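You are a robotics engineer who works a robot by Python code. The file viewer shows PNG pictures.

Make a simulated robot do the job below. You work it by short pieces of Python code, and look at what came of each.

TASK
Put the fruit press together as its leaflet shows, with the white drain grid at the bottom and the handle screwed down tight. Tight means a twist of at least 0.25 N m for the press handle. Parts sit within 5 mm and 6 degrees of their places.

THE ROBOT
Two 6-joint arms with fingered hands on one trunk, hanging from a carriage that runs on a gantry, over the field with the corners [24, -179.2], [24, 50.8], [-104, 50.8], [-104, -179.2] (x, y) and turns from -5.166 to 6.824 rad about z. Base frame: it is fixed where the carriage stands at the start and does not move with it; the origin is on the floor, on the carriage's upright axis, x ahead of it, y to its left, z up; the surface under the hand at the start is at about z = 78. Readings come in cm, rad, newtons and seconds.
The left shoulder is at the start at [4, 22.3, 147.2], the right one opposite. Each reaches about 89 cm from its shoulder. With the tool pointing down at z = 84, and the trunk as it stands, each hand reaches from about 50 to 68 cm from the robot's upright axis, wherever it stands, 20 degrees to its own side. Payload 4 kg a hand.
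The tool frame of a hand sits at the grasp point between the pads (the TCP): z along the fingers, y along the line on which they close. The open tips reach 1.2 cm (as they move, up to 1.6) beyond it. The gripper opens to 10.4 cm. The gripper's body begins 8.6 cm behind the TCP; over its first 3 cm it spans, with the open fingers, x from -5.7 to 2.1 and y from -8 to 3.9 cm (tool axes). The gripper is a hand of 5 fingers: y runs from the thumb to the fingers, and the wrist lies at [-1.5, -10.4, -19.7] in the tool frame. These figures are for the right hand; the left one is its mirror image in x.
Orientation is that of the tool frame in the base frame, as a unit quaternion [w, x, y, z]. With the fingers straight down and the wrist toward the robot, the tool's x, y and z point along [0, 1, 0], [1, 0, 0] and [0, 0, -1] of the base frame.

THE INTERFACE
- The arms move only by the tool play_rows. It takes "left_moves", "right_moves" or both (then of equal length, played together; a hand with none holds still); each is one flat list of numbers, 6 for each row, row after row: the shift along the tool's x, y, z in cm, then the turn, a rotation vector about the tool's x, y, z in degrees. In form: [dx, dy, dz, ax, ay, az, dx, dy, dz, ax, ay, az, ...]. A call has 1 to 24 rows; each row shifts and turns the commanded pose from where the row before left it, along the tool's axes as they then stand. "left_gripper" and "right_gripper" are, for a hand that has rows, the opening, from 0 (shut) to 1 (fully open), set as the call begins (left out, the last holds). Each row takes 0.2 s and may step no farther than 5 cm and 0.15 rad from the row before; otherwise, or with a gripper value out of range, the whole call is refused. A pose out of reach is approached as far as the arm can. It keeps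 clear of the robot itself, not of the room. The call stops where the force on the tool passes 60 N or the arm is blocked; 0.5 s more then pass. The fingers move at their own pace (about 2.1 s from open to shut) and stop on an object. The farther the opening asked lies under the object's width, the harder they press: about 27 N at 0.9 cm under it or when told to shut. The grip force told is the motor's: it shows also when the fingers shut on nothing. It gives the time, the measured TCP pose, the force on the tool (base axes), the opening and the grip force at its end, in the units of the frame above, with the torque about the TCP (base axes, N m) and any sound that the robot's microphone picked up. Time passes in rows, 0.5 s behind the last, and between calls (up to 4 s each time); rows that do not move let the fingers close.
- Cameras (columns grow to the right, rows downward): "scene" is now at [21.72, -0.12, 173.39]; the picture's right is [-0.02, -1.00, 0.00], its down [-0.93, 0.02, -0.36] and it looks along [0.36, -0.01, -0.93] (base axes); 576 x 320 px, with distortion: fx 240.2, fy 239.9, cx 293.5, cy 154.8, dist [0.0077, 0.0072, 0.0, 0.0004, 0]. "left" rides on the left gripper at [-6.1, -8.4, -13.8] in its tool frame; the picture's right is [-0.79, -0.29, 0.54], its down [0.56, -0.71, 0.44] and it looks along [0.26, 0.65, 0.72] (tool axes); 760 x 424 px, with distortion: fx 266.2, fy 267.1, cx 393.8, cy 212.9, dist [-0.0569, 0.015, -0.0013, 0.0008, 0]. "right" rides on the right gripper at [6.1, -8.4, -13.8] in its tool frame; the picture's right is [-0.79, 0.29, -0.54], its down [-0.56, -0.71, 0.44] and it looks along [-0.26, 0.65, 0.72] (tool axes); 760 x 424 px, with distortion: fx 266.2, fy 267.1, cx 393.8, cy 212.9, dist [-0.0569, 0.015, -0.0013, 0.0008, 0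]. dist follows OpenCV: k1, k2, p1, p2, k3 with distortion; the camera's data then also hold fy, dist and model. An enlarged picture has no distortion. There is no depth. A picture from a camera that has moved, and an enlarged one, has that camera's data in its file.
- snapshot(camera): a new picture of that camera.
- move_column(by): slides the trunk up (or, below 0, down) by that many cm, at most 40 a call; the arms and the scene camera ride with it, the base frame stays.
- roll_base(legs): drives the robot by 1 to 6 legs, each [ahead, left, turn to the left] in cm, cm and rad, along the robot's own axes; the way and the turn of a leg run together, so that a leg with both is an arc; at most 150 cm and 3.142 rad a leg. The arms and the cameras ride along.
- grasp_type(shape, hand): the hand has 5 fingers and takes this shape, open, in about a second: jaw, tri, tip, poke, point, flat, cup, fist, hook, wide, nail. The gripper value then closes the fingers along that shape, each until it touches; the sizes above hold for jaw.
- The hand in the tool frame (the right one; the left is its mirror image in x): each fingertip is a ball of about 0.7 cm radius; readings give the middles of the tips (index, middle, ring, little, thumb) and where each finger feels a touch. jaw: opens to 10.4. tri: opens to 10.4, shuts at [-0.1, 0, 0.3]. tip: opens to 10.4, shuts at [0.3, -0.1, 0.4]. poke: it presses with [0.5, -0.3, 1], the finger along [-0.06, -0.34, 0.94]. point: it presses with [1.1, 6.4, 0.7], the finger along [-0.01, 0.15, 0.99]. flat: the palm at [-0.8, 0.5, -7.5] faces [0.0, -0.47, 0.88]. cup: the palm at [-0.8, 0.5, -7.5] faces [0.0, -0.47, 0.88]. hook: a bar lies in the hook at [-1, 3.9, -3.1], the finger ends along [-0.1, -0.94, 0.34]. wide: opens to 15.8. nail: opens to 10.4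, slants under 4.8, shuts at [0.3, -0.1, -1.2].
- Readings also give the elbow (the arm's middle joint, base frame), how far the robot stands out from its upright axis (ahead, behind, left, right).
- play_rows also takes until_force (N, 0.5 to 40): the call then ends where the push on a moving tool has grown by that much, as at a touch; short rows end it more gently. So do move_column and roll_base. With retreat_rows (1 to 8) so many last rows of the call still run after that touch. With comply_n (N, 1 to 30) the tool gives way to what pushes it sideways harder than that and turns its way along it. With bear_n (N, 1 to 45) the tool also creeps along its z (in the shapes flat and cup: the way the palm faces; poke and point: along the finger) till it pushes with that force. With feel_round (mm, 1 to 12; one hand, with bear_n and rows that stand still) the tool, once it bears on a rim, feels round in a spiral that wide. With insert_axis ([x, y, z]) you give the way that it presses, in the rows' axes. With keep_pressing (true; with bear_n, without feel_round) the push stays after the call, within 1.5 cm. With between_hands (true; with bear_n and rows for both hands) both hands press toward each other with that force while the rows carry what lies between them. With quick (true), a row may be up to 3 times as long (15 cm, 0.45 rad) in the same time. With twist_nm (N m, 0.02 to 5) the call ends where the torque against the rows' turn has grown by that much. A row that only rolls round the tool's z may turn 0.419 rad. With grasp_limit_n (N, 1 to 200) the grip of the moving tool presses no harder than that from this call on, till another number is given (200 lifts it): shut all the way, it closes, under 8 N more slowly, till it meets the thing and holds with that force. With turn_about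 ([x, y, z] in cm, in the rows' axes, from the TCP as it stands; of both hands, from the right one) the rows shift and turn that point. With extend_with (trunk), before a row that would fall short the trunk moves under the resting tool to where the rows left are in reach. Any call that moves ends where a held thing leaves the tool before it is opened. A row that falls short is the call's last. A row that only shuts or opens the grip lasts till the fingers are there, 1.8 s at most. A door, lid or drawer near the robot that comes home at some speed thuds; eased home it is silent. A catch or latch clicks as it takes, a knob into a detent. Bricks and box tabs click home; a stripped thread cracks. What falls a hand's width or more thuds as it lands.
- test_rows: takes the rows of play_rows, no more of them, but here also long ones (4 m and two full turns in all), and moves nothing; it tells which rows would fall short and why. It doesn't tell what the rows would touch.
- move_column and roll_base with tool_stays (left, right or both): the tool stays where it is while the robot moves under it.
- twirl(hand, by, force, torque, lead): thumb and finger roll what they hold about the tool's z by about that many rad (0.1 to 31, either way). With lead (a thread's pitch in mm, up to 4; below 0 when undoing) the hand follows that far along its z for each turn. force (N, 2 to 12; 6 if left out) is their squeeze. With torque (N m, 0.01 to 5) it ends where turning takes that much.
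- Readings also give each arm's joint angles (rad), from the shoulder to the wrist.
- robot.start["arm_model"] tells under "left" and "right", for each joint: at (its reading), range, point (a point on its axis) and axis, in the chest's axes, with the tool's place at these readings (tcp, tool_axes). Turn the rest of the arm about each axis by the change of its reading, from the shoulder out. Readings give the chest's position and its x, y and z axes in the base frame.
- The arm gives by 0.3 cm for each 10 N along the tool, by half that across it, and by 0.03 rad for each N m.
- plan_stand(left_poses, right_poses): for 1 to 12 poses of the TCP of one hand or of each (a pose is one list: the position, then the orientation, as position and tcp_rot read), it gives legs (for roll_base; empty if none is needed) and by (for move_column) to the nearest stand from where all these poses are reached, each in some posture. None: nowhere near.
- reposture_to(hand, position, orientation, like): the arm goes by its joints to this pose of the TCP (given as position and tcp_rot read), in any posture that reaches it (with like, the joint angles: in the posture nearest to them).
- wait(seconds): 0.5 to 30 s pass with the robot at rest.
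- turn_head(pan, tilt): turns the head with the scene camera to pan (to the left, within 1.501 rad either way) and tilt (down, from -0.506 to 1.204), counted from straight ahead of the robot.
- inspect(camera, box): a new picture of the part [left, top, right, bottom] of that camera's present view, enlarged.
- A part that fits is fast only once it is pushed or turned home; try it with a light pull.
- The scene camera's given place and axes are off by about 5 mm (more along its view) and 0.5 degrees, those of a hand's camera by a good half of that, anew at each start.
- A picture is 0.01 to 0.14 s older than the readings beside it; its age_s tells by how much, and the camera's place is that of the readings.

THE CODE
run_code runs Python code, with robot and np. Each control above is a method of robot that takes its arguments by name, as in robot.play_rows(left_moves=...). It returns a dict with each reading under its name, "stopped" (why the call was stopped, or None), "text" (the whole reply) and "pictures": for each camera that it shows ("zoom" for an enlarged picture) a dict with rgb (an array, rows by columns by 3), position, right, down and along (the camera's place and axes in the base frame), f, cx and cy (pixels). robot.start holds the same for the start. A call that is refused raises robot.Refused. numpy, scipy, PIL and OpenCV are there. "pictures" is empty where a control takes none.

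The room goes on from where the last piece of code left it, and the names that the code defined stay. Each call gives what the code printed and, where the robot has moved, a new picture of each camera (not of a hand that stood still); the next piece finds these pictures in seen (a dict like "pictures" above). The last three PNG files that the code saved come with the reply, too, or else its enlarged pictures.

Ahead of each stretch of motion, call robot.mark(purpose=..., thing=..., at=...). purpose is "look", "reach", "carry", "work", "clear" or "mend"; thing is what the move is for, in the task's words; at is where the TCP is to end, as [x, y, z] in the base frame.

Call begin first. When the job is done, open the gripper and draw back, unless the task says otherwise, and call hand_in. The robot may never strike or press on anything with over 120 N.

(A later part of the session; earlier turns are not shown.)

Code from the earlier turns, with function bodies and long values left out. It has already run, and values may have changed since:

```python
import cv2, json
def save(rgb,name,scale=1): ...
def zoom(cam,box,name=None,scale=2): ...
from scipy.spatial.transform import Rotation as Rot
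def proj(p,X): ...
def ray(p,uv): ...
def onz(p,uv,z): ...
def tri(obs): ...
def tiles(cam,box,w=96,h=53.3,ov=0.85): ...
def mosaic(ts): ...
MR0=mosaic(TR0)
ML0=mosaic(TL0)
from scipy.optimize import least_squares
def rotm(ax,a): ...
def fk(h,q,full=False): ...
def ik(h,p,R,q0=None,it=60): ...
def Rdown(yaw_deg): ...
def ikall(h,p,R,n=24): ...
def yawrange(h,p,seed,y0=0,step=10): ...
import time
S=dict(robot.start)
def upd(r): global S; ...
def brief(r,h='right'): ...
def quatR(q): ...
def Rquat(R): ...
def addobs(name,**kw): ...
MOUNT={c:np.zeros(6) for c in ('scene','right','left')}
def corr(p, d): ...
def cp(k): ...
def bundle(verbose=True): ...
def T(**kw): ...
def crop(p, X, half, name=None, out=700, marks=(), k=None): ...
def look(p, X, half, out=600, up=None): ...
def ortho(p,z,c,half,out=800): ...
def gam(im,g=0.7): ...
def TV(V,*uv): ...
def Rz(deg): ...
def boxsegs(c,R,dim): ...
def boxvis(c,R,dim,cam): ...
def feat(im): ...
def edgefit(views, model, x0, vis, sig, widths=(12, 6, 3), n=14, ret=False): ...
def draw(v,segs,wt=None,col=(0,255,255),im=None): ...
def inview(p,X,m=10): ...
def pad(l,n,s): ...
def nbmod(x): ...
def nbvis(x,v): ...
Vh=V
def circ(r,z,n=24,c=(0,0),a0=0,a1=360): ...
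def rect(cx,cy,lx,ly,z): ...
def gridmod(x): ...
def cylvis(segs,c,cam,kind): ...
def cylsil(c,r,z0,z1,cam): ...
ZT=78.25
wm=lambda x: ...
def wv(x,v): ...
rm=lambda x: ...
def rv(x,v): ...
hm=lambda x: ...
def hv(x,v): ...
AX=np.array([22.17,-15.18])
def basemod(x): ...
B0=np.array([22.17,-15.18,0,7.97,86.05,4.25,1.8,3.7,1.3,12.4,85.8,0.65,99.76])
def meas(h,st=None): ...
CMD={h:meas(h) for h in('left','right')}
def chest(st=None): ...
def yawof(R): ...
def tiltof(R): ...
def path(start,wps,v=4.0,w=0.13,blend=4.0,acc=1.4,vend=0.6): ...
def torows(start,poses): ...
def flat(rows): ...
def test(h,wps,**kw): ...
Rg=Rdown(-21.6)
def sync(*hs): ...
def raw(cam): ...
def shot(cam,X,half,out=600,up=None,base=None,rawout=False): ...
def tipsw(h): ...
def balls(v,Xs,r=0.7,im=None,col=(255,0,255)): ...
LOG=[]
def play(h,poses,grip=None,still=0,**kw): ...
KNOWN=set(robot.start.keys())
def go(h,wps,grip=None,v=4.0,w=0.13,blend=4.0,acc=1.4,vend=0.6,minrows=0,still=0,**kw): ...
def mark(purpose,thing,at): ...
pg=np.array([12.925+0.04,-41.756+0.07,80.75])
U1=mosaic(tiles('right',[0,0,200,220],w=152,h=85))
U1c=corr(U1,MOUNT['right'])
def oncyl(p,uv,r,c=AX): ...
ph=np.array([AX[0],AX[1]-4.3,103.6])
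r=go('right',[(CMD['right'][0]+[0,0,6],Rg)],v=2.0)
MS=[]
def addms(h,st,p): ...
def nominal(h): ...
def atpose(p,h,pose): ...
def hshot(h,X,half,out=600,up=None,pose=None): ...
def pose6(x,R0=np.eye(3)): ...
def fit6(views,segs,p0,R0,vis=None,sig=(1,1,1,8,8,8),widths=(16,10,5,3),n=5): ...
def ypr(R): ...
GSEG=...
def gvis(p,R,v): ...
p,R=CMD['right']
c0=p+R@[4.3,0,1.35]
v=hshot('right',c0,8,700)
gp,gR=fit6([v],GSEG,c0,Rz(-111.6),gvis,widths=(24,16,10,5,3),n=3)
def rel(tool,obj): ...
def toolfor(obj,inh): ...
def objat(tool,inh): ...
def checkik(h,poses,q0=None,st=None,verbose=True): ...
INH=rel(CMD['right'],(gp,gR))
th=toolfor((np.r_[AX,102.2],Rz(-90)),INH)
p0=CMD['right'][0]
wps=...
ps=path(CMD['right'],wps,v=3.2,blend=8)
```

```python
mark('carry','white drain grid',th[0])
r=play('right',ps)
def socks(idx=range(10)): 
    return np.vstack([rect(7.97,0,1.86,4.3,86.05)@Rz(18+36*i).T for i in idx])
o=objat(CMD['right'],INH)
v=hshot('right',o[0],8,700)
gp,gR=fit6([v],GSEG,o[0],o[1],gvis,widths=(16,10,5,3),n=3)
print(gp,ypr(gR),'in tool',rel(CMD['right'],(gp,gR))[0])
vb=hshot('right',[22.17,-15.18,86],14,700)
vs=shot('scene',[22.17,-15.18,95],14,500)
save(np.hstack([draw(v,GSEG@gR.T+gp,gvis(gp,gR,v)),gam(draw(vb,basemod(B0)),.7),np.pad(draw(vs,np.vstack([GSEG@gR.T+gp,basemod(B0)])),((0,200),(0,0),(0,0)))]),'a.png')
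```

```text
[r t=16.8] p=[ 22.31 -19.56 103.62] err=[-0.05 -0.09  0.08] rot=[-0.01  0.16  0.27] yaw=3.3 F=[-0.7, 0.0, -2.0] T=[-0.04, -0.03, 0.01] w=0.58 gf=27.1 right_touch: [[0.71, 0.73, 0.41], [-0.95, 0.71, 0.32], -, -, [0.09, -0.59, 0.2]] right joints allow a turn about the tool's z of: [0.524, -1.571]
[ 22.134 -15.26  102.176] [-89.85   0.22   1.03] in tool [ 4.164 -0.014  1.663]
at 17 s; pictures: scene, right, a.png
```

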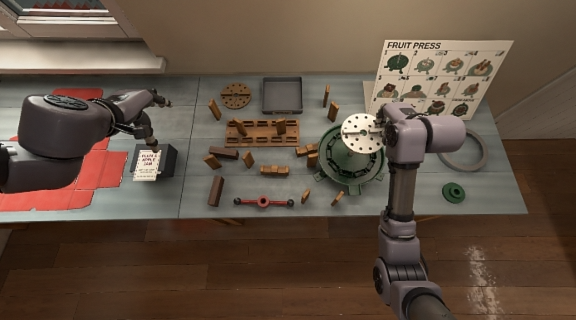

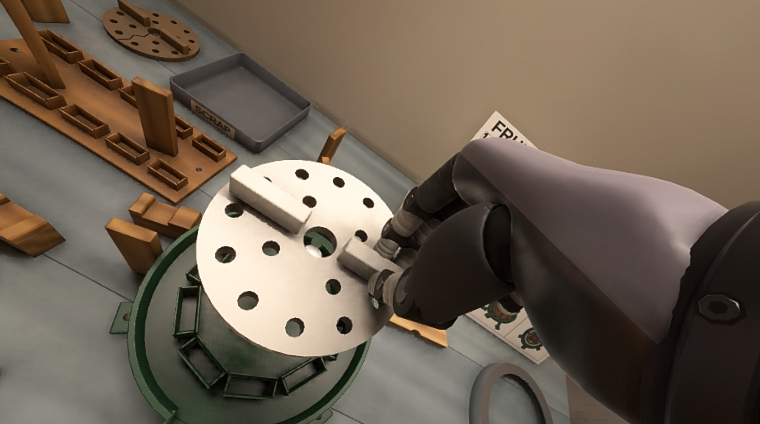

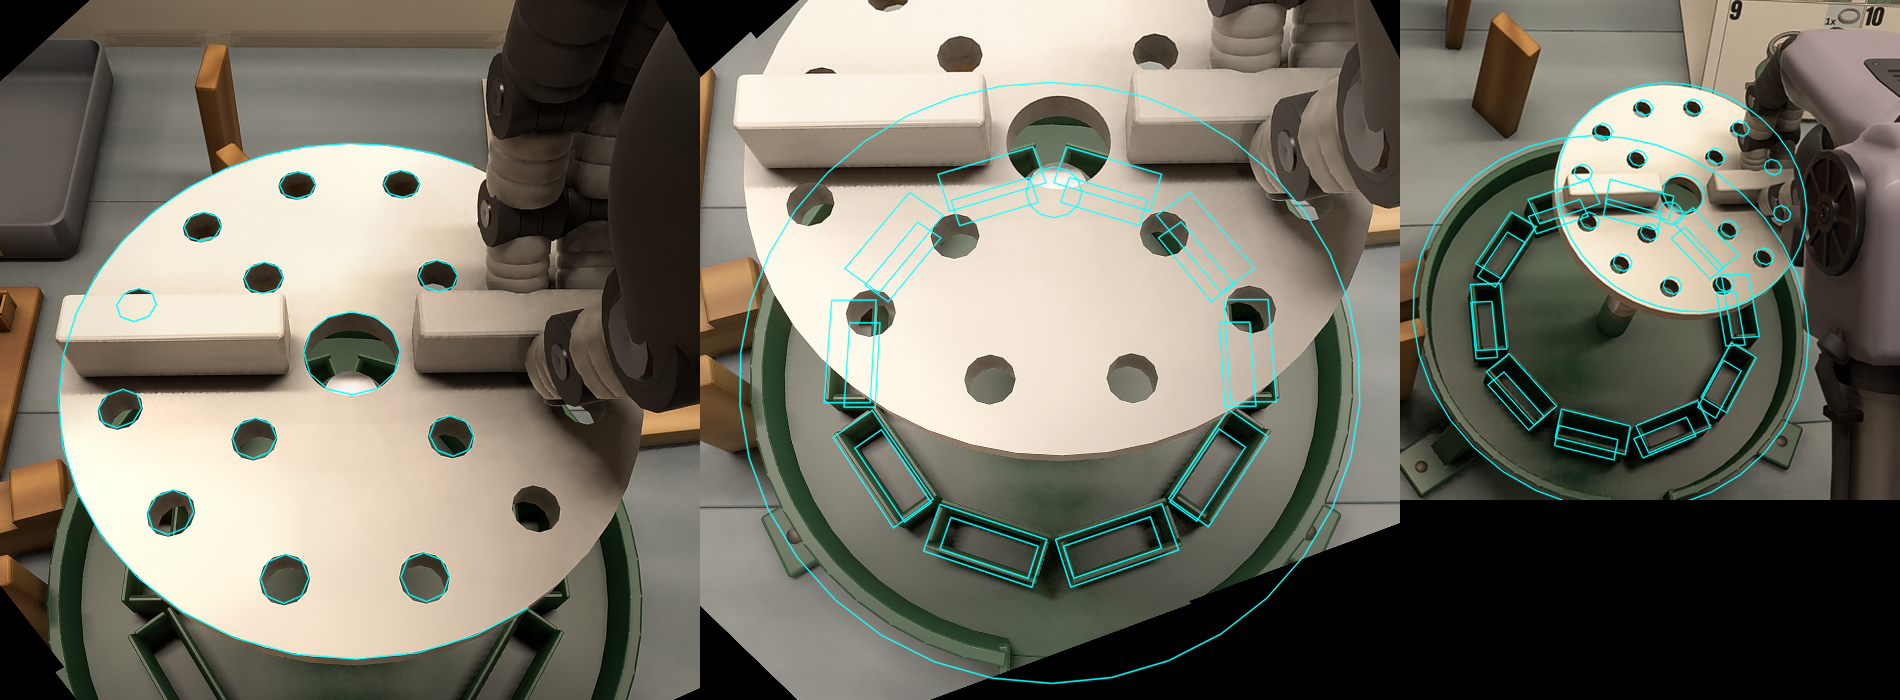

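```python
INH=rel(CMD['right'],(gp,gR))
t1=toolfor((np.r_[AX+[0.03,0.03],101.2],Rz(-90)),INH); t2=toolfor((np.r_[AX+[0.03,0.03],84.5],Rz(-90)),INH)
checkik('right',path(CMD['right'],[t1,t2]))
mark('carry','white drain grid',t2[0]+[0,0,.4])
r=go('right',[t1,t2],v=1.2,blend=1,until_force=4)
print(objat(meas('right'),INH)[0])
```

```text
ik: margin 0.42 err 0.00 maxstep 0.12 [ 0.13  0.02  0.    1.51  0.14 -0.96 -0.06]
[r t=24.5] p=[ 22.53 -19.47  86.53] err=[ 0.15 -0.04  0.7 ] rot=[ 0.12  0.18 -0.1 ] yaw=2.8 F=[-0.3, 0.2, 2.3] T=[-0.04, 0.02, 0.0] w=0.54 gf=27.1 STOP: stopped in row 16 (right hand): the force on the tool changed by as much as was asked; the commanded pose now lies on the row's line, as far along as the tool got right_touch: [[0.66, 0.6, 0.32], [-0.97, 0.57, 0.46], -, -, [0.05, -0.61, 0.27]] right joints allow a turn about the tool's z of: [2.443, -1.92] stopped in row 16 (right hand): the force on the tool changed by as much as was asked; the commanded pose now lies on the row's line, as far along as the tool got
[ 22.351 -15.188  85.211]
at 25 s; pictures: scene, right
```

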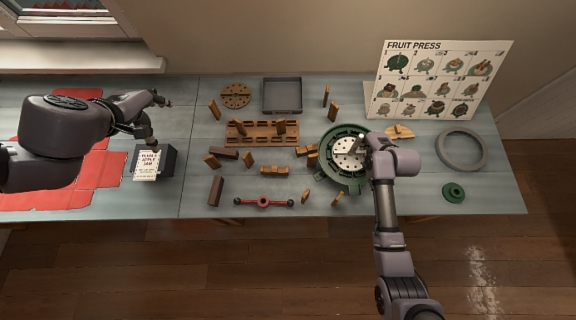

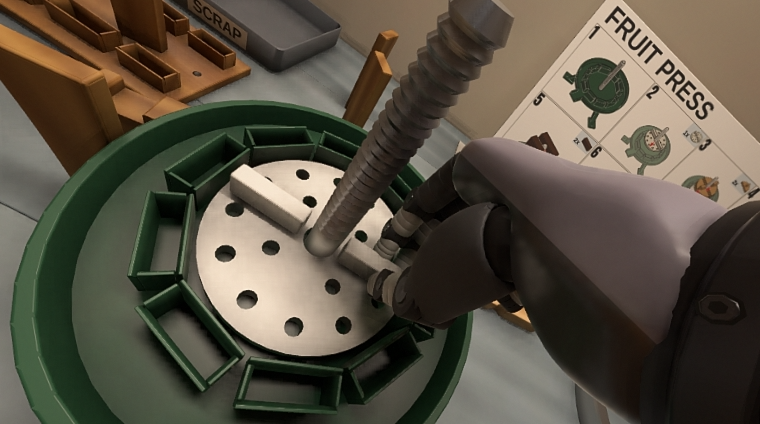

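```python
o=objat(CMD['right'],INH)
v=hshot('right',o[0],10,800)
gp,gR=fit6([v],GSEG,o[0],o[1],gvis,widths=(10,5,3),n=3)
print(gp,ypr(gR))
SK=socks()
sp,sR=fit6([v],SK,np.r_[AX,0],np.eye(3),sig=(.5,.5,.5,.01,.01,1),widths=(10,5,3)); print('sockets',sp,ypr(sR))
vr=hshot('right',np.r_[AX,96],5,800,up=[0,0,1])
im=vr['rgb'].copy()
d=vr['position'][:2]-AX; d/=np.linalg.norm(d); n_=np.array([-d[1],d[0]])
for z in np.arange(92,100.1,1):
    u=proj(vr,np.r_[AX+1.2*n_,z]).astype(int); cv2.line(im,tuple(u),tuple(u+[30,0]),(0,255,255),1); cv2.putText(im,str(int(z)),tuple(u+[32,4]),0,.5,(0,255,255))
save(np.hstack([gam(draw(v,np.vstack([GSEG@gR.T+gp,SK@sR.T+sp])),.7),gam(im,.6)]),'a.png')
```

```text
[ 22.333 -15.174  85.24 ] [-90.57   0.36  -0.02]
sockets [ 22.327 -15.286   0.085] [-0.37  0.    0.  ]
at 25 s; pictures: a.png
```

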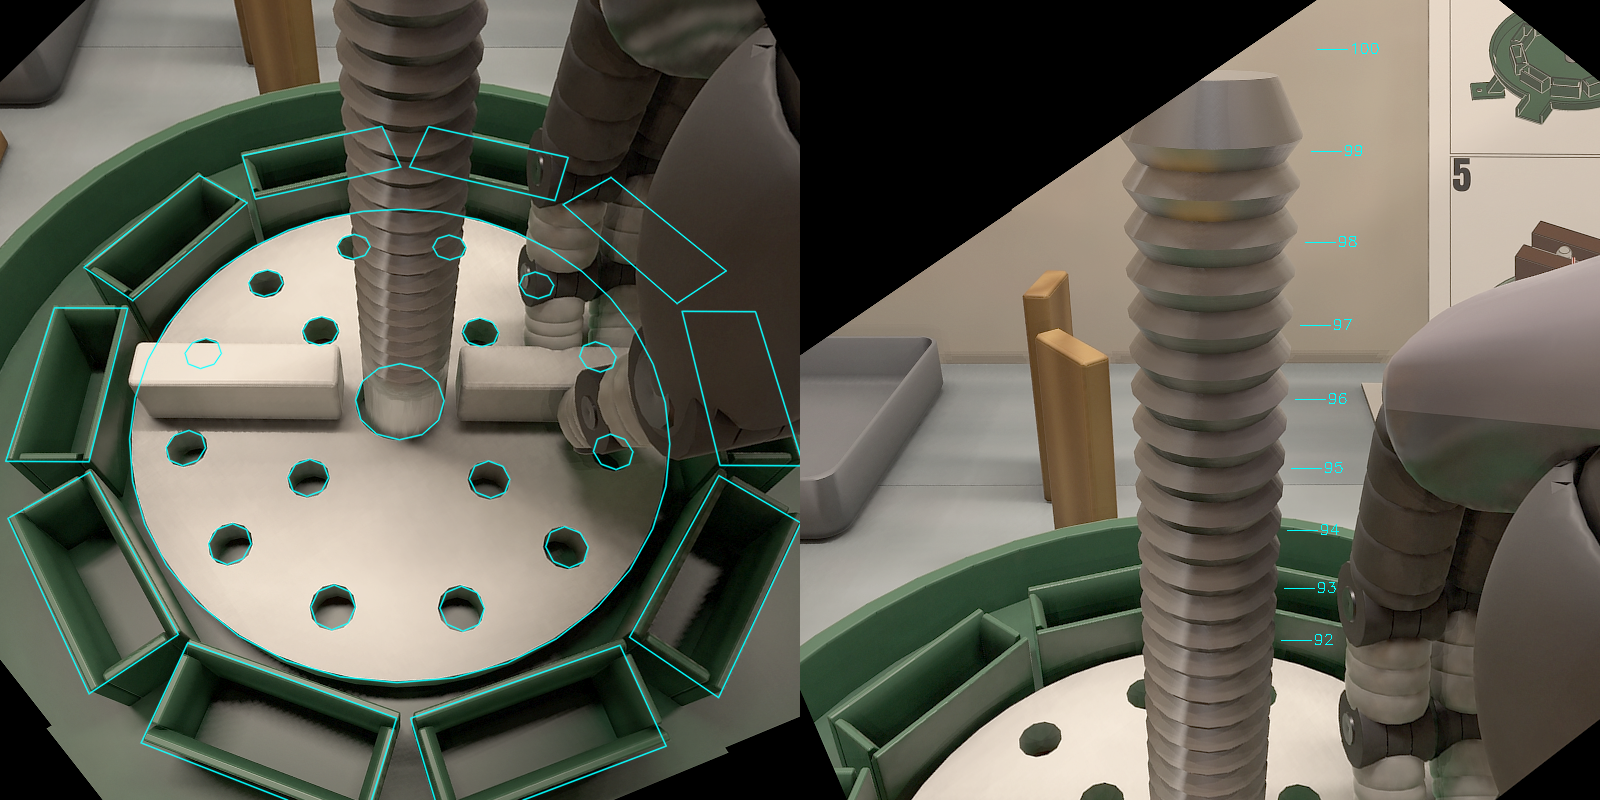

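```python
def hpsegs(R=6.55,d=0.7,t=1.8,k0=2.3,k1=5.8,kw=1.6,kh=2.15,rn=1.15):
    # half plate frame: origin on the press axis at the plate's underside, +x toward the knob
    a=np.degrees(np.arccos(d/R)); e=np.sqrt(R*R-d*d); n=np.sqrt(rn*rn-d*d)
    top=np.vstack([circ(R,t,16,a0=-a,a1=a),[[[d,-e,t],[d,-n,t]],[[d,n,t],[d,e,t]]]])
    bot=top.copy(); bot[...,2]=0
    vert=np.array([[[d,-e,0],[d,-e,t]],[[d,e,0],[d,e,t]]])
    return np.vstack([top,bot,vert,boxsegs(np.array([(k0+k1)/2,0,t+kh/2]),np.eye(3),[k1-k0,kw,kh])])
def hpvis(p,R,v):
    c=R.T@(v['position']-p); s=hpsegs(); w=np.zeros(len(s)); w[:18]=1; m=s[18:34].mean(1)
    w[18:34]=((c[:2]-m[:,:2])*m[:,:2]).sum(1)>0; w[34:38]=c[0]<0.7
    w[38:]=(boxvis(np.array([4.05,0,2.9]),np.eye(3),[3.5,1.6,2.15],c)>0)*0.6
    return w
Vh2=Vh+[look(U1c,[33,-36,80],7.5,480)][:0]
mod=lambda x: hpsegs(*x[3:])@Rz(x[2]).T+[x[0],x[1],ZT]
vis=lambda x,v: hpvis(np.array([x[0],x[1],ZT]),Rz(x[2]),v)
x=edgefit(Vh2,mod,[29.63,-36.2,5.9,6.55,.7,1.8,2.3,5.8,1.6,2.15],vis,np.array([1,1,3,.2,.2,.2,.2,.2,.2,.3]),widths=(6,4,3),n=6); print(x)
HP1=x[:3].copy(); HPD=x[3:].copy(); HSEG=hpsegs(*HPD)
LOW={'right':np.array([0.1,0.2,0,1.6,0,-1.0,0.]),'left':np.array([0.1,0.2,0,1.6,0,-1.0,0.])}
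def comfort(q):
    return min((q[1]+0.40)/0.25,(1.25-q[1])/0.3,(2.51-q[3])/0.2,(q[3]-0.3)/0.4,(2.0-abs(q[5]))/0.2,(abs(q[5])-0.15)/0.25,(3.0-abs(q[6]))/0.25,(2.86-abs(q[4]))/0.25,(q[0]+1.15)/0.3)
def chain(h,poses,st,q0=None):
    c,A=st; out=[]; sg=1 if h=='right' else -1
    for i,(p,R) in enumerate(poses):
        if q0 is None:
            q=LOW[h].copy(); q[6]=-sg*np.radians(yawof(A.T@R))*0.9
        else: q=q0
        q,e,mg=ik(h,A.T@(p-c),A.T@R,q,it=30)
        out.append((q,comfort(q) if e<0.1 else -1-e)); 
        if q0 is not None or True: q0=q
    return out
def standof(x,y,hd,z=None): return np.array([x,y,chest()[0][2] if z is None else z]),Rz(hd)
def nowstand():
    c,A=chest(); return np.array([c[0],c[1],np.degrees(np.arctan2(A[1,0],A[0,0]))])
def findstand(h,poses,ref=None,n=250,xmax=-12,z=None,hds=(-45,60),need=1.0,seed=0):
    rg=np.random.default_rng(seed); ref=nowstand() if ref is None else np.asarray(ref,float)
    def cost(s):
        if s[0]>xmax or s[1]>50 or not hds[0]<=s[2]<=hds[1]: return 1e3,-9
        m=min(c for _,c in chain(h,poses,standof(*s,z)))
        return np.linalg.norm((s-ref)*[1,1,0.9])+60*max(0,need-m),m
    best=ref.copy(); bc,bm=cost(best); mid=np.mean([p[:2] for p,_ in poses],0); sg=1 if h=='right' else -1
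    if bm>=need: return best,bm
    for i in range(n):
        if i<n//5:
            hd=rg.uniform(*hds); s=np.r_[mid-Rz(hd)[:2,:2]@[rg.uniform(40,56),-sg*rg.uniform(24,42)],hd]
        else: s=best+rg.normal(size=3)*(7 if i<n*0.6 else 2.5)
        c,m=cost(s)
        if c<bc: best,bc,bm=s,c,m
    return best,bm
def between(a,b,n,dyaw=None):
    y0=yawof(a[1]); dy=dyaw if dyaw is not None else (yawof(b[1])-y0+180)%360-180
    return [(a[0]+(b[0]-a[0])*t,Rdown(y0+dy*t)) for t in np.linspace(0,1,n)]
k1=np.r_[HP1[:2]+4.15*Rz(HP1[2])[:2,0],81.55]; Rk=Rdown(HP1[2]+90); print(k1)
poses=[(k1,Rk),(k1+[0,0,11],Rk),(np.array([22,-30,93.]),Rdown(0)),(np.array([16.5,-15.2,92]),Rdown(-90)),(np.array([18,-15.2,88.4]),Rdown(-90))]
t0=time.time(); s,m=findstand('right',poses); print(s,m,time.time()-t0)
for q,c in chain('right',poses,standof(*s)): print(q,round(c,2))
```

```text
[ 29.672 -36.279   6.005   6.577   0.681   1.699   2.39    5.754   1.48    2.075]
[ 33.8   -35.845  81.55 ]
[-34.958 -34.22   39.644] 0.23275600371332805 8.768534421920776
[ 0.714  0.465  0.     0.402  1.068 -1.199 -1.705] 0.26
[ 0.408  0.599  0.     1.206  1.147 -1.426 -1.202] 2.17
[ 0.013 -0.015  0.     1.802 -0.423 -1.309  0.692] 1.54
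[ 0.659 -0.321  0.     0.751 -0.655 -1.953  2.445] 0.23
[ 0.757 -0.283  0.     0.478 -0.579 -1.797  2.541] 0.44
at 25 s; pictures: none, as the robot has not moved
```

```python
s1,m=findstand('right',[(k1,Rk),(k1+[0,0,11],Rk)]); print(s1,m)
for q,c in chain('right',[(k1,Rk),(k1+[0,0,11],Rk)],standof(*s1)): print(q,round(c,2))
pl=[(np.array([16.5,-15.2,92]),Rdown(-90)),(np.array([18,-15.2,88.4]),Rdown(-90))]
s2,m=findstand('right',pl,ref=s1); print(s2,m)
for q,c in chain('right',pl,standof(*s2)): print(q,round(c,2))
print(min(c for q,c in chain('right',pl,chest())))
# the other way round: this plate to the far place
pl2=[(np.array([28,-15.2,92]),Rdown(90)),(np.array([26.3,-15.2,88.4]),Rdown(90))]
s3,m=findstand('right',[(k1,Rk),(k1+[0,0,11],Rk)]+pl2); print(s3,m)
```

```text
[-17.239   0.123   7.768] 1.0217132501573338
[ 0.539  0.454  0.     0.709  1.007 -1.553 -1.976] 1.02
[ 0.359  0.598  0.     1.296  1.212 -1.748 -1.592] 1.26
[-22.602  10.643  11.87 ] 0.9909201806074908
[-0.104 -0.152  0.     1.837 -0.808 -1.798  1.607] 0.99
[-0.078 -0.126  0.     1.698 -0.766 -1.724  1.695] 1.1
0.10820814025577996
[-17.561  -1.293   7.226] 1.0791441638259736
at 25 s; pictures: none, as the robot has not moved
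```

```python
_play=play
def play(h,poses,grip=None,still=0,pre=0,**kw):
    return _play(h,[CMD[h]]*pre+list(poses),grip,still,**kw)
def go(h,wps,grip=None,v=4.0,w=0.13,blend=4.0,acc=1.4,vend=0.6,minrows=0,still=0,pre=0,**kw):
    ps=path(CMD[h],wps,v,w,blend,acc,vend)
    while len(ps)<minrows:
        v*=0.9;w*=0.9;acc*=0.85; ps=path(CMD[h],wps,v,w,blend,acc,min(vend,v))
    ps=[CMD[h]]*pre+ps
    mg,e,_=checkik(h,ps,verbose=False)
    if e>0.3: raise Exception(f'own IK check fails: {e:.2f}')
    while len(ps)+still>24:
        n=min(24,len(ps)-4); r=play(h,ps[:n],grip,**kw); ps=ps[n:]; grip=None
        if r['stopped']: return r
    return play(h,ps,grip,still,**kw)
KNOWN|={'left_mean force','right_mean force',"right joints allow a turn about the tool's z of","left joints allow a turn about the tool's z of"}
def legto(s,frm=None):
    c=nowstand() if frm is None else np.asarray(frm,float); th=np.radians(s[2]-c[2]); d=Rz(-c[2])[:2,:2]@(np.array(s[:2])-c[:2])
    if abs(th)>1e-3:
        Vm=np.array([[np.sin(th),-(1-np.cos(th))],[1-np.cos(th),np.sin(th)]])/th; d=np.linalg.solve(Vm,d)
    return [float(d[0]),float(d[1]),float(th)]
def ride(pose,s_from,s_to):
    R=Rz(s_to[2]-s_from[2]); return R@(pose[0]-[s_from[0],s_from[1],0])+[s_to[0],s_to[1],0],R@pose[1]
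def drive(s,**kw):
    s0=nowstand(); r=upd(robot.roll_base(legs=[legto(s)],**kw)); s1=nowstand()
    for h in CMD:
        p,R=meas(h)
        if 'tool_stays' in kw and kw['tool_stays'] in(h,'both'): CMD[h]=(p,R); continue
        w=ride(CMD[h],s0,s1); CMD[h]=((w[0]+p)/2,Rot.from_matrix(np.array([w[1],R])).mean().as_matrix())
    print('stand',s1.round(2),'wanted',np.round(s,2),r['stopped'],{h:CMD[h][0].round(2) for h in CMD},[l for l in r['text'].split('\n') if l.split(':')[0] not in KNOWN])
    return r
s1=np.array([-17.2,0.0,8.0])
pre=ride((k1+[0,0,10],Rk),s1,nowstand()); print(pre[0],yawof(pre[1]))
p0,R0=CMD['right']
mark('clear','white drain grid',pre[0])
r=go('right',[(p0+[0,-0.5,6],R0),(p0+[-2,-7,7],Rdown(15)),pre],grip=0.26,pre=3)
mark('reach','half plate',k1+[0,0,10])
r=drive(s1)
```

```text
[ 14.325 -36.424  91.55 ] 88.00508418227768
[r t=30.3] p=[ 14.32 -36.18  91.6 ] err=[-0.    0.24  0.05] rot=[-0.   -0.23  0.05] yaw=88.1 F=[-0.4, 0.0, -0.4] T=[0.0, 0.03, 0.0] w=2.94 gf=0.0
stand [-17.3   -0.23   7.84] wanted [-17.2   0.    8. ] None {'left': array([ 27.37,  36.87, 115.67]), 'right': array([ 33.55, -35.98,  91.56])} []
at 32 s; pictures: scene, right, left
```

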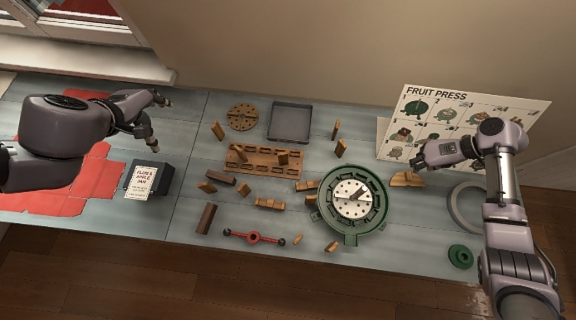

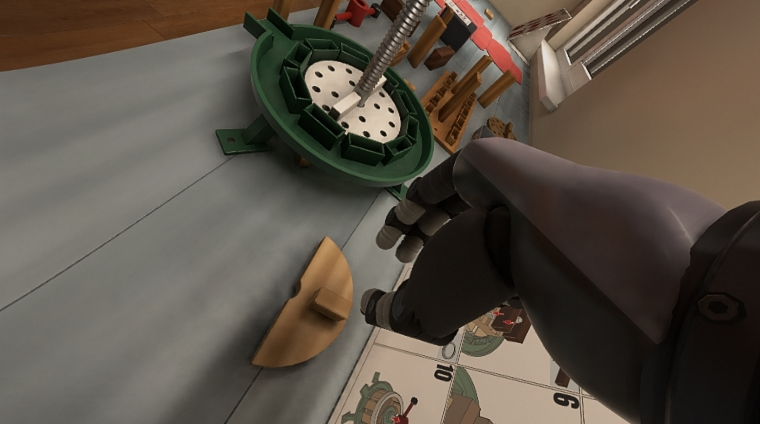

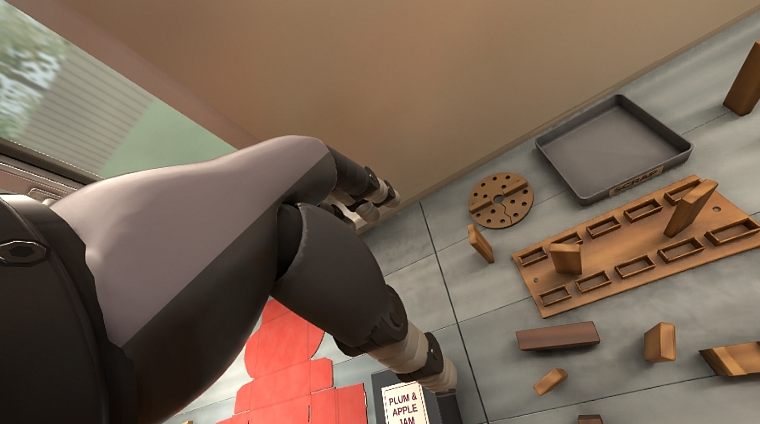

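```python
def hpvis(p,R,v):
    c=R.T@(v['position']-p); s=HSEG; w=np.zeros(len(s)); w[:18]=1; m=s[18:34].mean(1)
    w[18:34]=((c[:2]-m[:,:2])*m[:,:2]).sum(1)>0; w[34:38]=c[0]<0.7
    w[38:]=(boxvis(np.array([4.05,0,2.8]),np.eye(3),[3.4,1.5,2.1],c)>0)*0.6
    return w
v=hshot('right',[33,-36,80],8,600)
hp,hR=fit6([v],HSEG,np.r_[HP1[:2],ZT],Rz(HP1[2]),hpvis,sig=(.5,.5,.05,.01,.01,2),widths=(12,8,4,3)); print(hp,ypr(hR))
hp=(hp+np.r_[HP1[:2],ZT])/2
k1=np.r_[hp[:2]+4.15*Rz(HP1[2])[:2,0],81.45]
mark('reach','half plate',k1)
r=go('right',[(k1,Rk)],grip=0.29,v=2.5)
U2=mosaic(tiles('right',[130,0,440,200],w=152,h=85)); U2c=corr(atpose(U2,'right',CMD['right']),MOUNT['right'])
vu=look(U2c,[21,-20,80],9,800,up=[0,0,1])
save(np.hstack([np.pad(draw(v,HSEG@hR.T+hp,hpvis(hp,hR,v)),((0,200),(0,0),(0,0))),gam(vu['rgb'],.55)]),'a.png')
```

```text
[ 30.054 -36.595  78.264] [ 6.09  0.   -0.  ]
[r t=34.3] p=[ 34.01 -36.21  81.57] err=[ 0.02 -0.21  0.12] rot=[ 0.12 -0.11 -0.05] yaw=96.0 F=[0.5, 0.6, -0.2] T=[0.03, 0.02, 0.02] w=3.06 gf=0.1
at 34 s; pictures: scene, right, a.png
```

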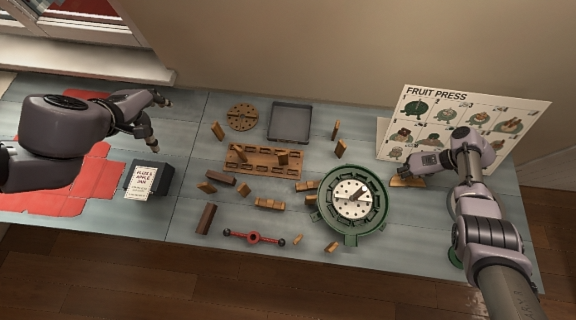

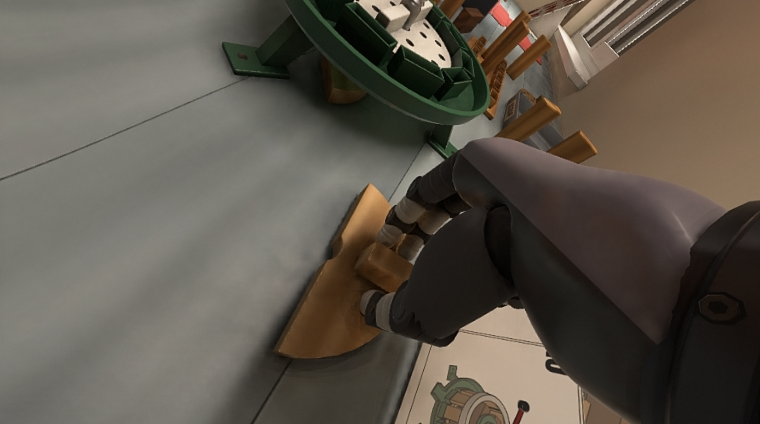

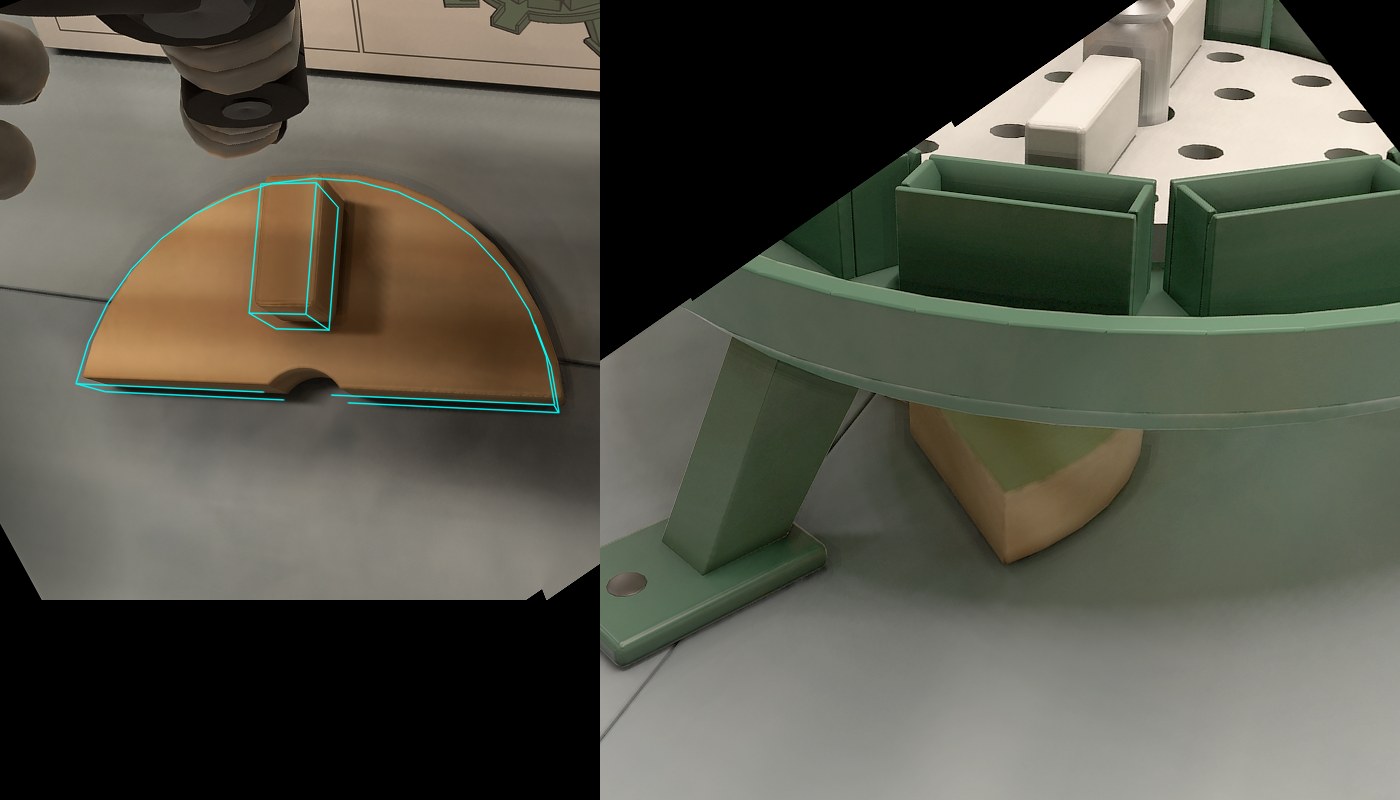

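```python
def basefit(views,widths=(14,8,4,3),idx=range(10),sz=.3,p0=None):
    sp,sR=fit6(views,socks(idx),np.r_[AX,0] if p0 is None else p0,np.eye(3),sig=(1,1,sz,.001,.001,1),widths=widths); return sp,sR
vs=shot('scene',np.r_[AX,86],11,600); sp,sR=basefit([vs],sz=.01); print('scene base',sp,ypr(sR))
vh=look(U2c,np.r_[AX,86],11,600); sp2,sR2=basefit([vh],sz=.3,p0=np.r_[AX+[.4,-.3],0]); print('hand base',sp2,ypr(sR2))
v=hshot('right',[33,-36,80],8,600)
hp,hR=fit6([v],HSEG,np.r_[30.2,-36.7,ZT],Rz(HP1[2]),hpvis,sig=(1,1,.3,.01,.01,2),widths=(20,12,8,4,3)); print(hp,ypr(hR))
save(np.hstack([gam(draw(vs,socks()@sR.T+sp),.6),gam(draw(vh,socks()@sR2.T+sp2),.6),balls(v,tipsw('right'),im=draw(v,HSEG@hR.T+hp,hpvis(hp,hR,v)))]),'a.png')
print(S['robot x, y, heading'],S['chest position'],v['raw']['position'],atpose(v['raw'],'right',CMD['right'])['position'])
c,A=chest(); pf,Rf=fk('right',np.array(S['right_joint angles'])); print(c+A@pf,meas('right')[0])
```

```text
scene base [ 22.202 -15.309  -0.004] [ 0.1  0.  -0. ]
hand base [ 23.368 -18.421   1.067] [-0.94  0.   -0.  ]
[ 30.086 -36.487  78.384] [ 6.08  0.   -0.  ]
[-17.1, -0.11, 0.138] [-17.27, -0.26, 140.23] [ 28.75 -45.21  95.07] [ 28.774 -45.082  95.313]
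[ 33.957 -36.116  81.418] [ 34.01 -36.21  81.57]
at 34 s; pictures: a.png
```

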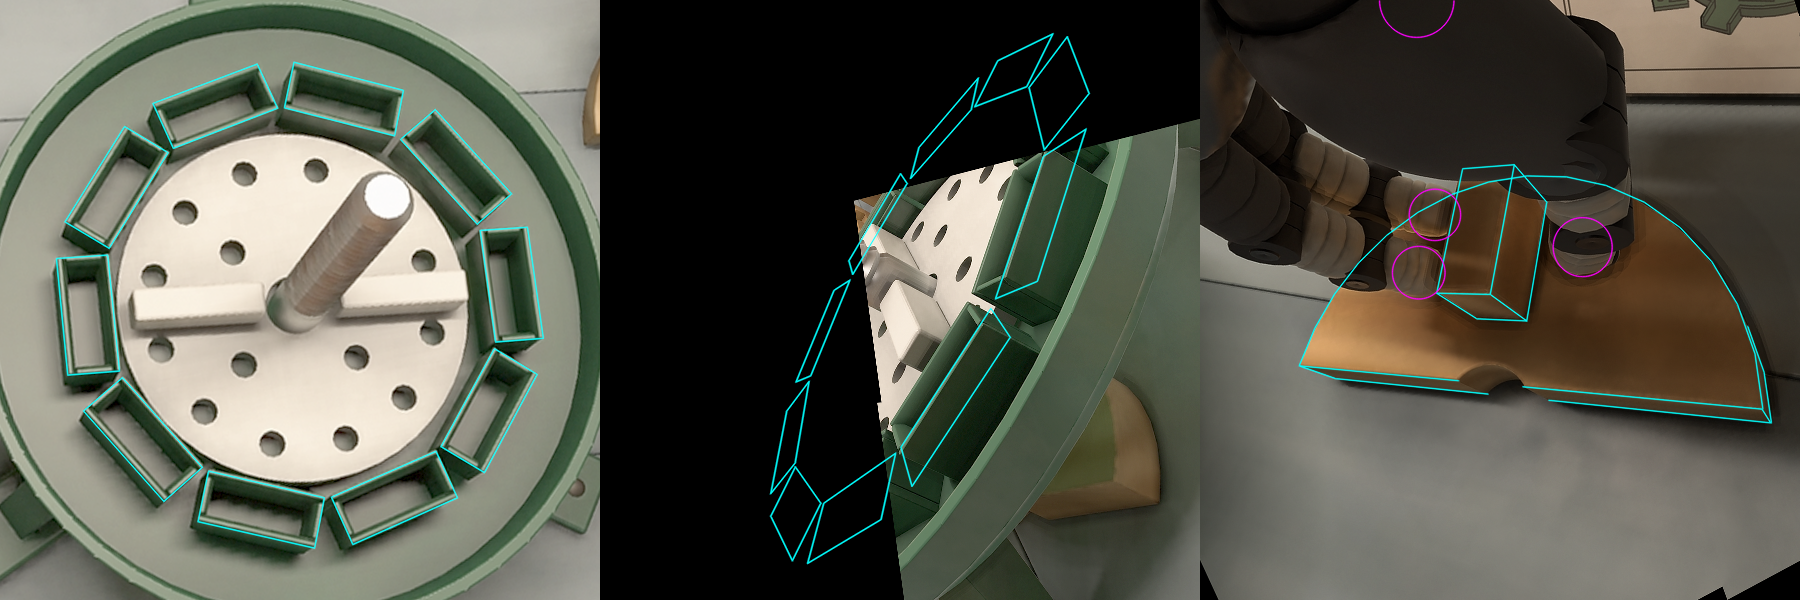

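```python
KEEP={'U1':U1,'U2':U2,'hover':vb['raw'],'rod':vr['raw'],'hp':v['raw'],'sc2':vs['raw']}
hpA=(hp.copy(),hR.copy())
r=play('right',[],grip=0.0,still=1); print(r['right_fingertips'])
p0,R0=CMD['right']
mark('carry','half plate',[18,-15.2,88.4])
r=go('right',[(p0+[0,0,5],R0),(p0+[-3,1.5,11],Rdown(75))],v=2.8); print(r['right_fingertips'])
INH=rel((p0,R0),hpA); o=objat(CMD['right'],INH)
v=hshot('right',o[0]+o[1]@[3,0,2],8,700)
hp,hR=fit6([v],HSEG,o[0],o[1],hpvis,widths=(24,16,8,4,3)); print(hp,ypr(hR),rel(CMD['right'],(hp,hR))[0],INH[0])
save(draw(v,HSEG@hR.T+hp,hpvis(hp,hR,v)),'a.png')
```

```text
[r t=36.0] p=[ 34.03 -36.2   81.56] err=[ 0.03 -0.09  0.05] rot=[ 0.07 -0.17 -0.02] yaw=96.0 F=[0.5, 0.2, -0.1] T=[-0.01, 0.03, -0.05] w=1.17 gf=27.2 right_touch: [[0.64, 0.8, 0.33], [-1.09, 0.7, 0.33], -, -, [0.03, -0.91, 0.15]]
[[0.68, 1.27, 0.29], [-0.9, 1.09, 0.33], [-2.58, -0.71, -5.99], [-4.22, -0.89, -6.47], [0.01, -1.35, 0.17]]
[r t=37.7] p=[ 30.91 -34.52  92.45] err=[-0.11  0.13 -0.08] rot=[-0.1   0.13 -0.06] yaw=74.9 F=[0.3, 0.8, -0.2] T=[-0.01, 0.04, 0.03] w=1.14 gf=27.0 right_touch: [[0.64, 0.78, 0.28], [-0.97, 0.64, 0.34], -, -, [-0.08, -0.88, 0.17]]
[[0.68, 1.27, 0.29], [-0.9, 1.09, 0.33], [-2.72, -0.47, -6.49], [-4.21, -0.81, -7.1], [0.01, -1.35, 0.17]]
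[ 27.162 -33.848  89.11 ] [-17.27  -7.68   1.21] [ 3.86  -0.269  3.386] [3.951 0.072 3.141]
at 38 s; pictures: scene, right, a.png
```

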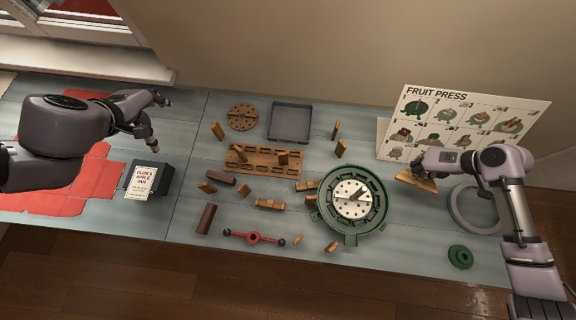

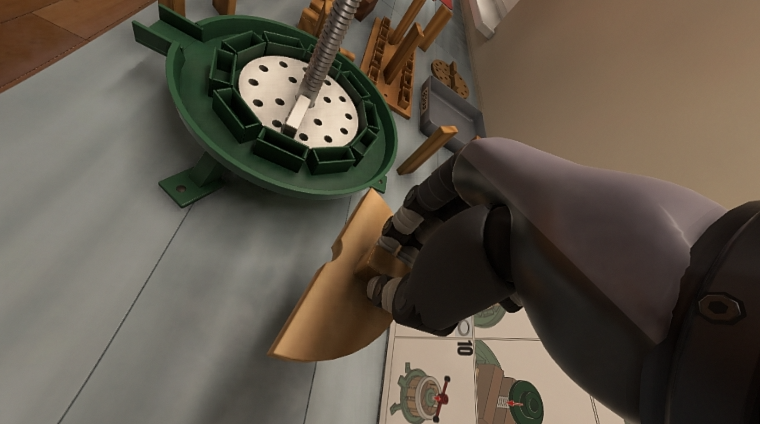

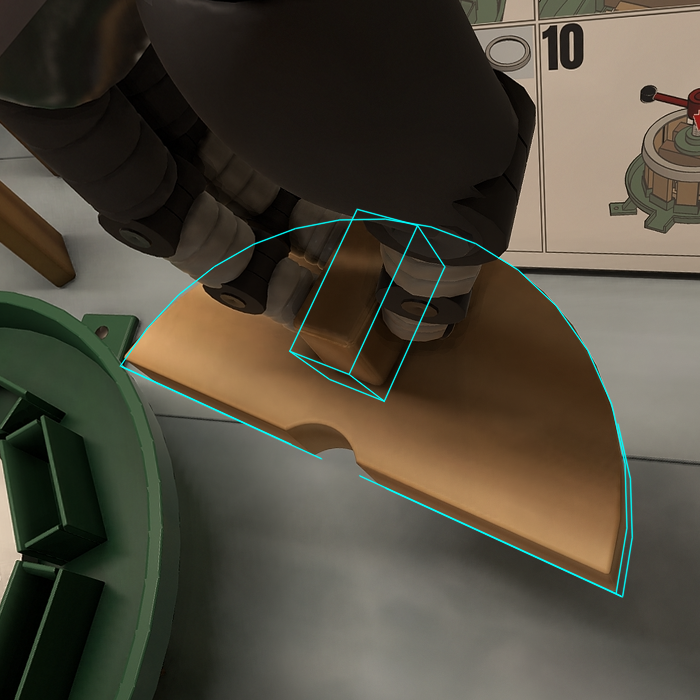

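```python
def pnp(obs,p0,R0,sig=(1,1,1,8,8,8),px=1.5):
    def res(x):
        p,R=pose6(x,R0); r=[(x-np.r_[p0,0,0,0])/sig]
        for v,Xm,uv in obs: r.append(((proj(v,np.asarray(Xm,float)@R.T+p)-np.asarray(uv,float))/px).ravel())
        return np.concatenate(r)
    s=least_squares(res,np.r_[p0,0,0,0],loss='soft_l1'); print('pnp res',(s.fun[6:]*px).round(1)); return pose6(s.x,R0)
hp,hR=pnp([(v,[(.68,6.54,1.7),(.68,-6.54,1.7),(.68,-6.54,0),(.68,.9,1.7),(.68,-.9,1.7),(2.39,-.74,1.7)],[(131,354),(608,573),(613,591),(285,428),(356,463),(380,386)])],o[0],o[1])
print(hp,ypr(hR))
hp,hR=fit6([v],HSEG,hp,hR,hpvis,widths=(5,3,3),sig=(.3,.3,.3,2,2,2)); print(hp,ypr(hR),rel(CMD['right'],(hp,hR))[0])
save(gam(draw(v,HSEG@hR.T+hp,hpvis(hp,hR,v))),'a.png')
```

```text
pnp res [-1.7  0.3 -2.7  0.4  1.5 -0.2  4.8  0.2 -3.2 -5.8  3.1  0.9]
[ 27.27  -33.777  89.336] [-18.17  -0.15   2.72]
[ 27.169 -33.744  89.349] [-17.36   0.58   0.8 ] [ 3.88  -0.167  3.147]
at 38 s; pictures: a.png
```

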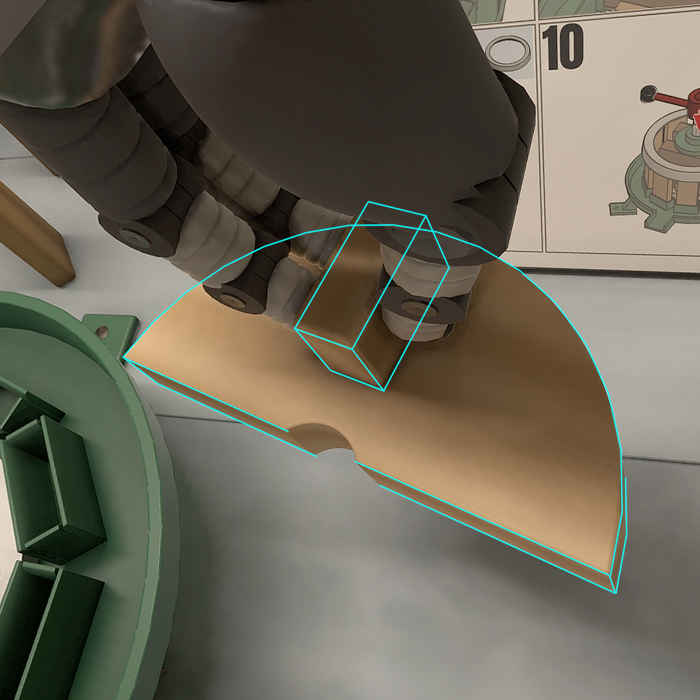

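```python
INH=rel(CMD['right'],(hp,hR))
s2=np.array([-22.6,10.8,12.0])
mid=ride((np.array([14.5,-23,92.3]),Rdown(-75)),s2,nowstand()); print(mid[0],yawof(mid[1]))
p0,R0=CMD['right']
wps=[((p0+mid[0])/2+[0,-2,0],Rdown(0)),mid]
checkik('right',path(CMD['right'],wps,w=0.14))
r=go('right',wps,w=0.14,acc=2)
r=drive(s2)
th=toolfor((np.r_[AX+[-0.9,0],87.6],Rz(180)),INH); print(th[0],yawof(th[1]))
r=go('right',[(th[0]+[-1,-1.5,1.2],th[1]),th],v=2.5,blend=2)
def handview(h,segs,vis,INH,half=10,off=(0,0,0),widths=(6,4,3),sig=(.3,.3,.3,2,2,2),out=800,idx=range(10),sockw=(14,8,4,3)):
    o=objat(CMD[h],INH); v=hshot(h,o[0]+o[1]@np.array(off,float),half,out)
    op,oR=fit6([v],segs,o[0],o[1],vis,widths=widths,sig=sig)
    return v,(op,oR)
v,(hp,hR)=handview('right',HSEG,hpvis,INH,off=(1,0,0))
sp,sR=basefit([v],idx=[0,1,2,3,6,7,8,9]); print('plate',hp,ypr(hR),'base',sp,ypr(sR))
save(gam(draw(v,np.vstack([HSEG@hR.T+hp,socks()@sR.T+sp]))),'a.png')
```

```text
[ 17.301 -36.642  92.3  ] -79.14296799756465
ik: margin 0.32 err 0.01 maxstep 0.22 [-0.31  0.13  0.    2.03 -0.52 -1.69  1.49]
[r t=42.2] p=[ 17.23 -36.51  92.36] err=[-0.07  0.13  0.06] rot=[ 0.1   0.12 -0.19] yaw=-79.3 F=[-0.8, 0.0, -0.6] T=[-0.01, -0.01, 0.0] w=1.12 gf=27.0 right_touch: [[0.72, 0.78, 0.21], [-0.99, 0.59, 0.27], -, -, [0.0, -0.93, 0.18]]
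stand [-22.7   10.67  11.98] wanted [-22.6  10.8  12. ] None {'left': array([ 19.21,  50.89, 115.65]), 'right': array([ 14.47, -23.1 ,  92.3 ])} ['right_touch: [[0.71, 0.81, 0.33], [-1.04, 0.67, 0.32], -, -, [-0.04, -0.9, 0.21]]']
[ 17.415 -15.457  90.77 ] -87.66565891060277
[r t=45.1] p=[ 17.4  -15.42  90.7 ] err=[-0.01  0.04 -0.07] rot=[ 0.17  0.06 -0.04] yaw=-87.7 F=[-0.1, 0.3, -1.2] T=[0.0, -0.02, -0.04] w=1.11 gf=26.8 right_touch: [[0.65, 0.78, 0.27], [-0.93, 0.82, 0.3], -, -, [-0.03, -0.94, 0.2]]
plate [ 21.239 -15.183  87.555] [179.29   0.58  -0.15] base [ 22.414 -15.163  -0.082] [ 0.32  0.   -0.  ]
at 45 s; pictures: scene, right, left, a.png
```

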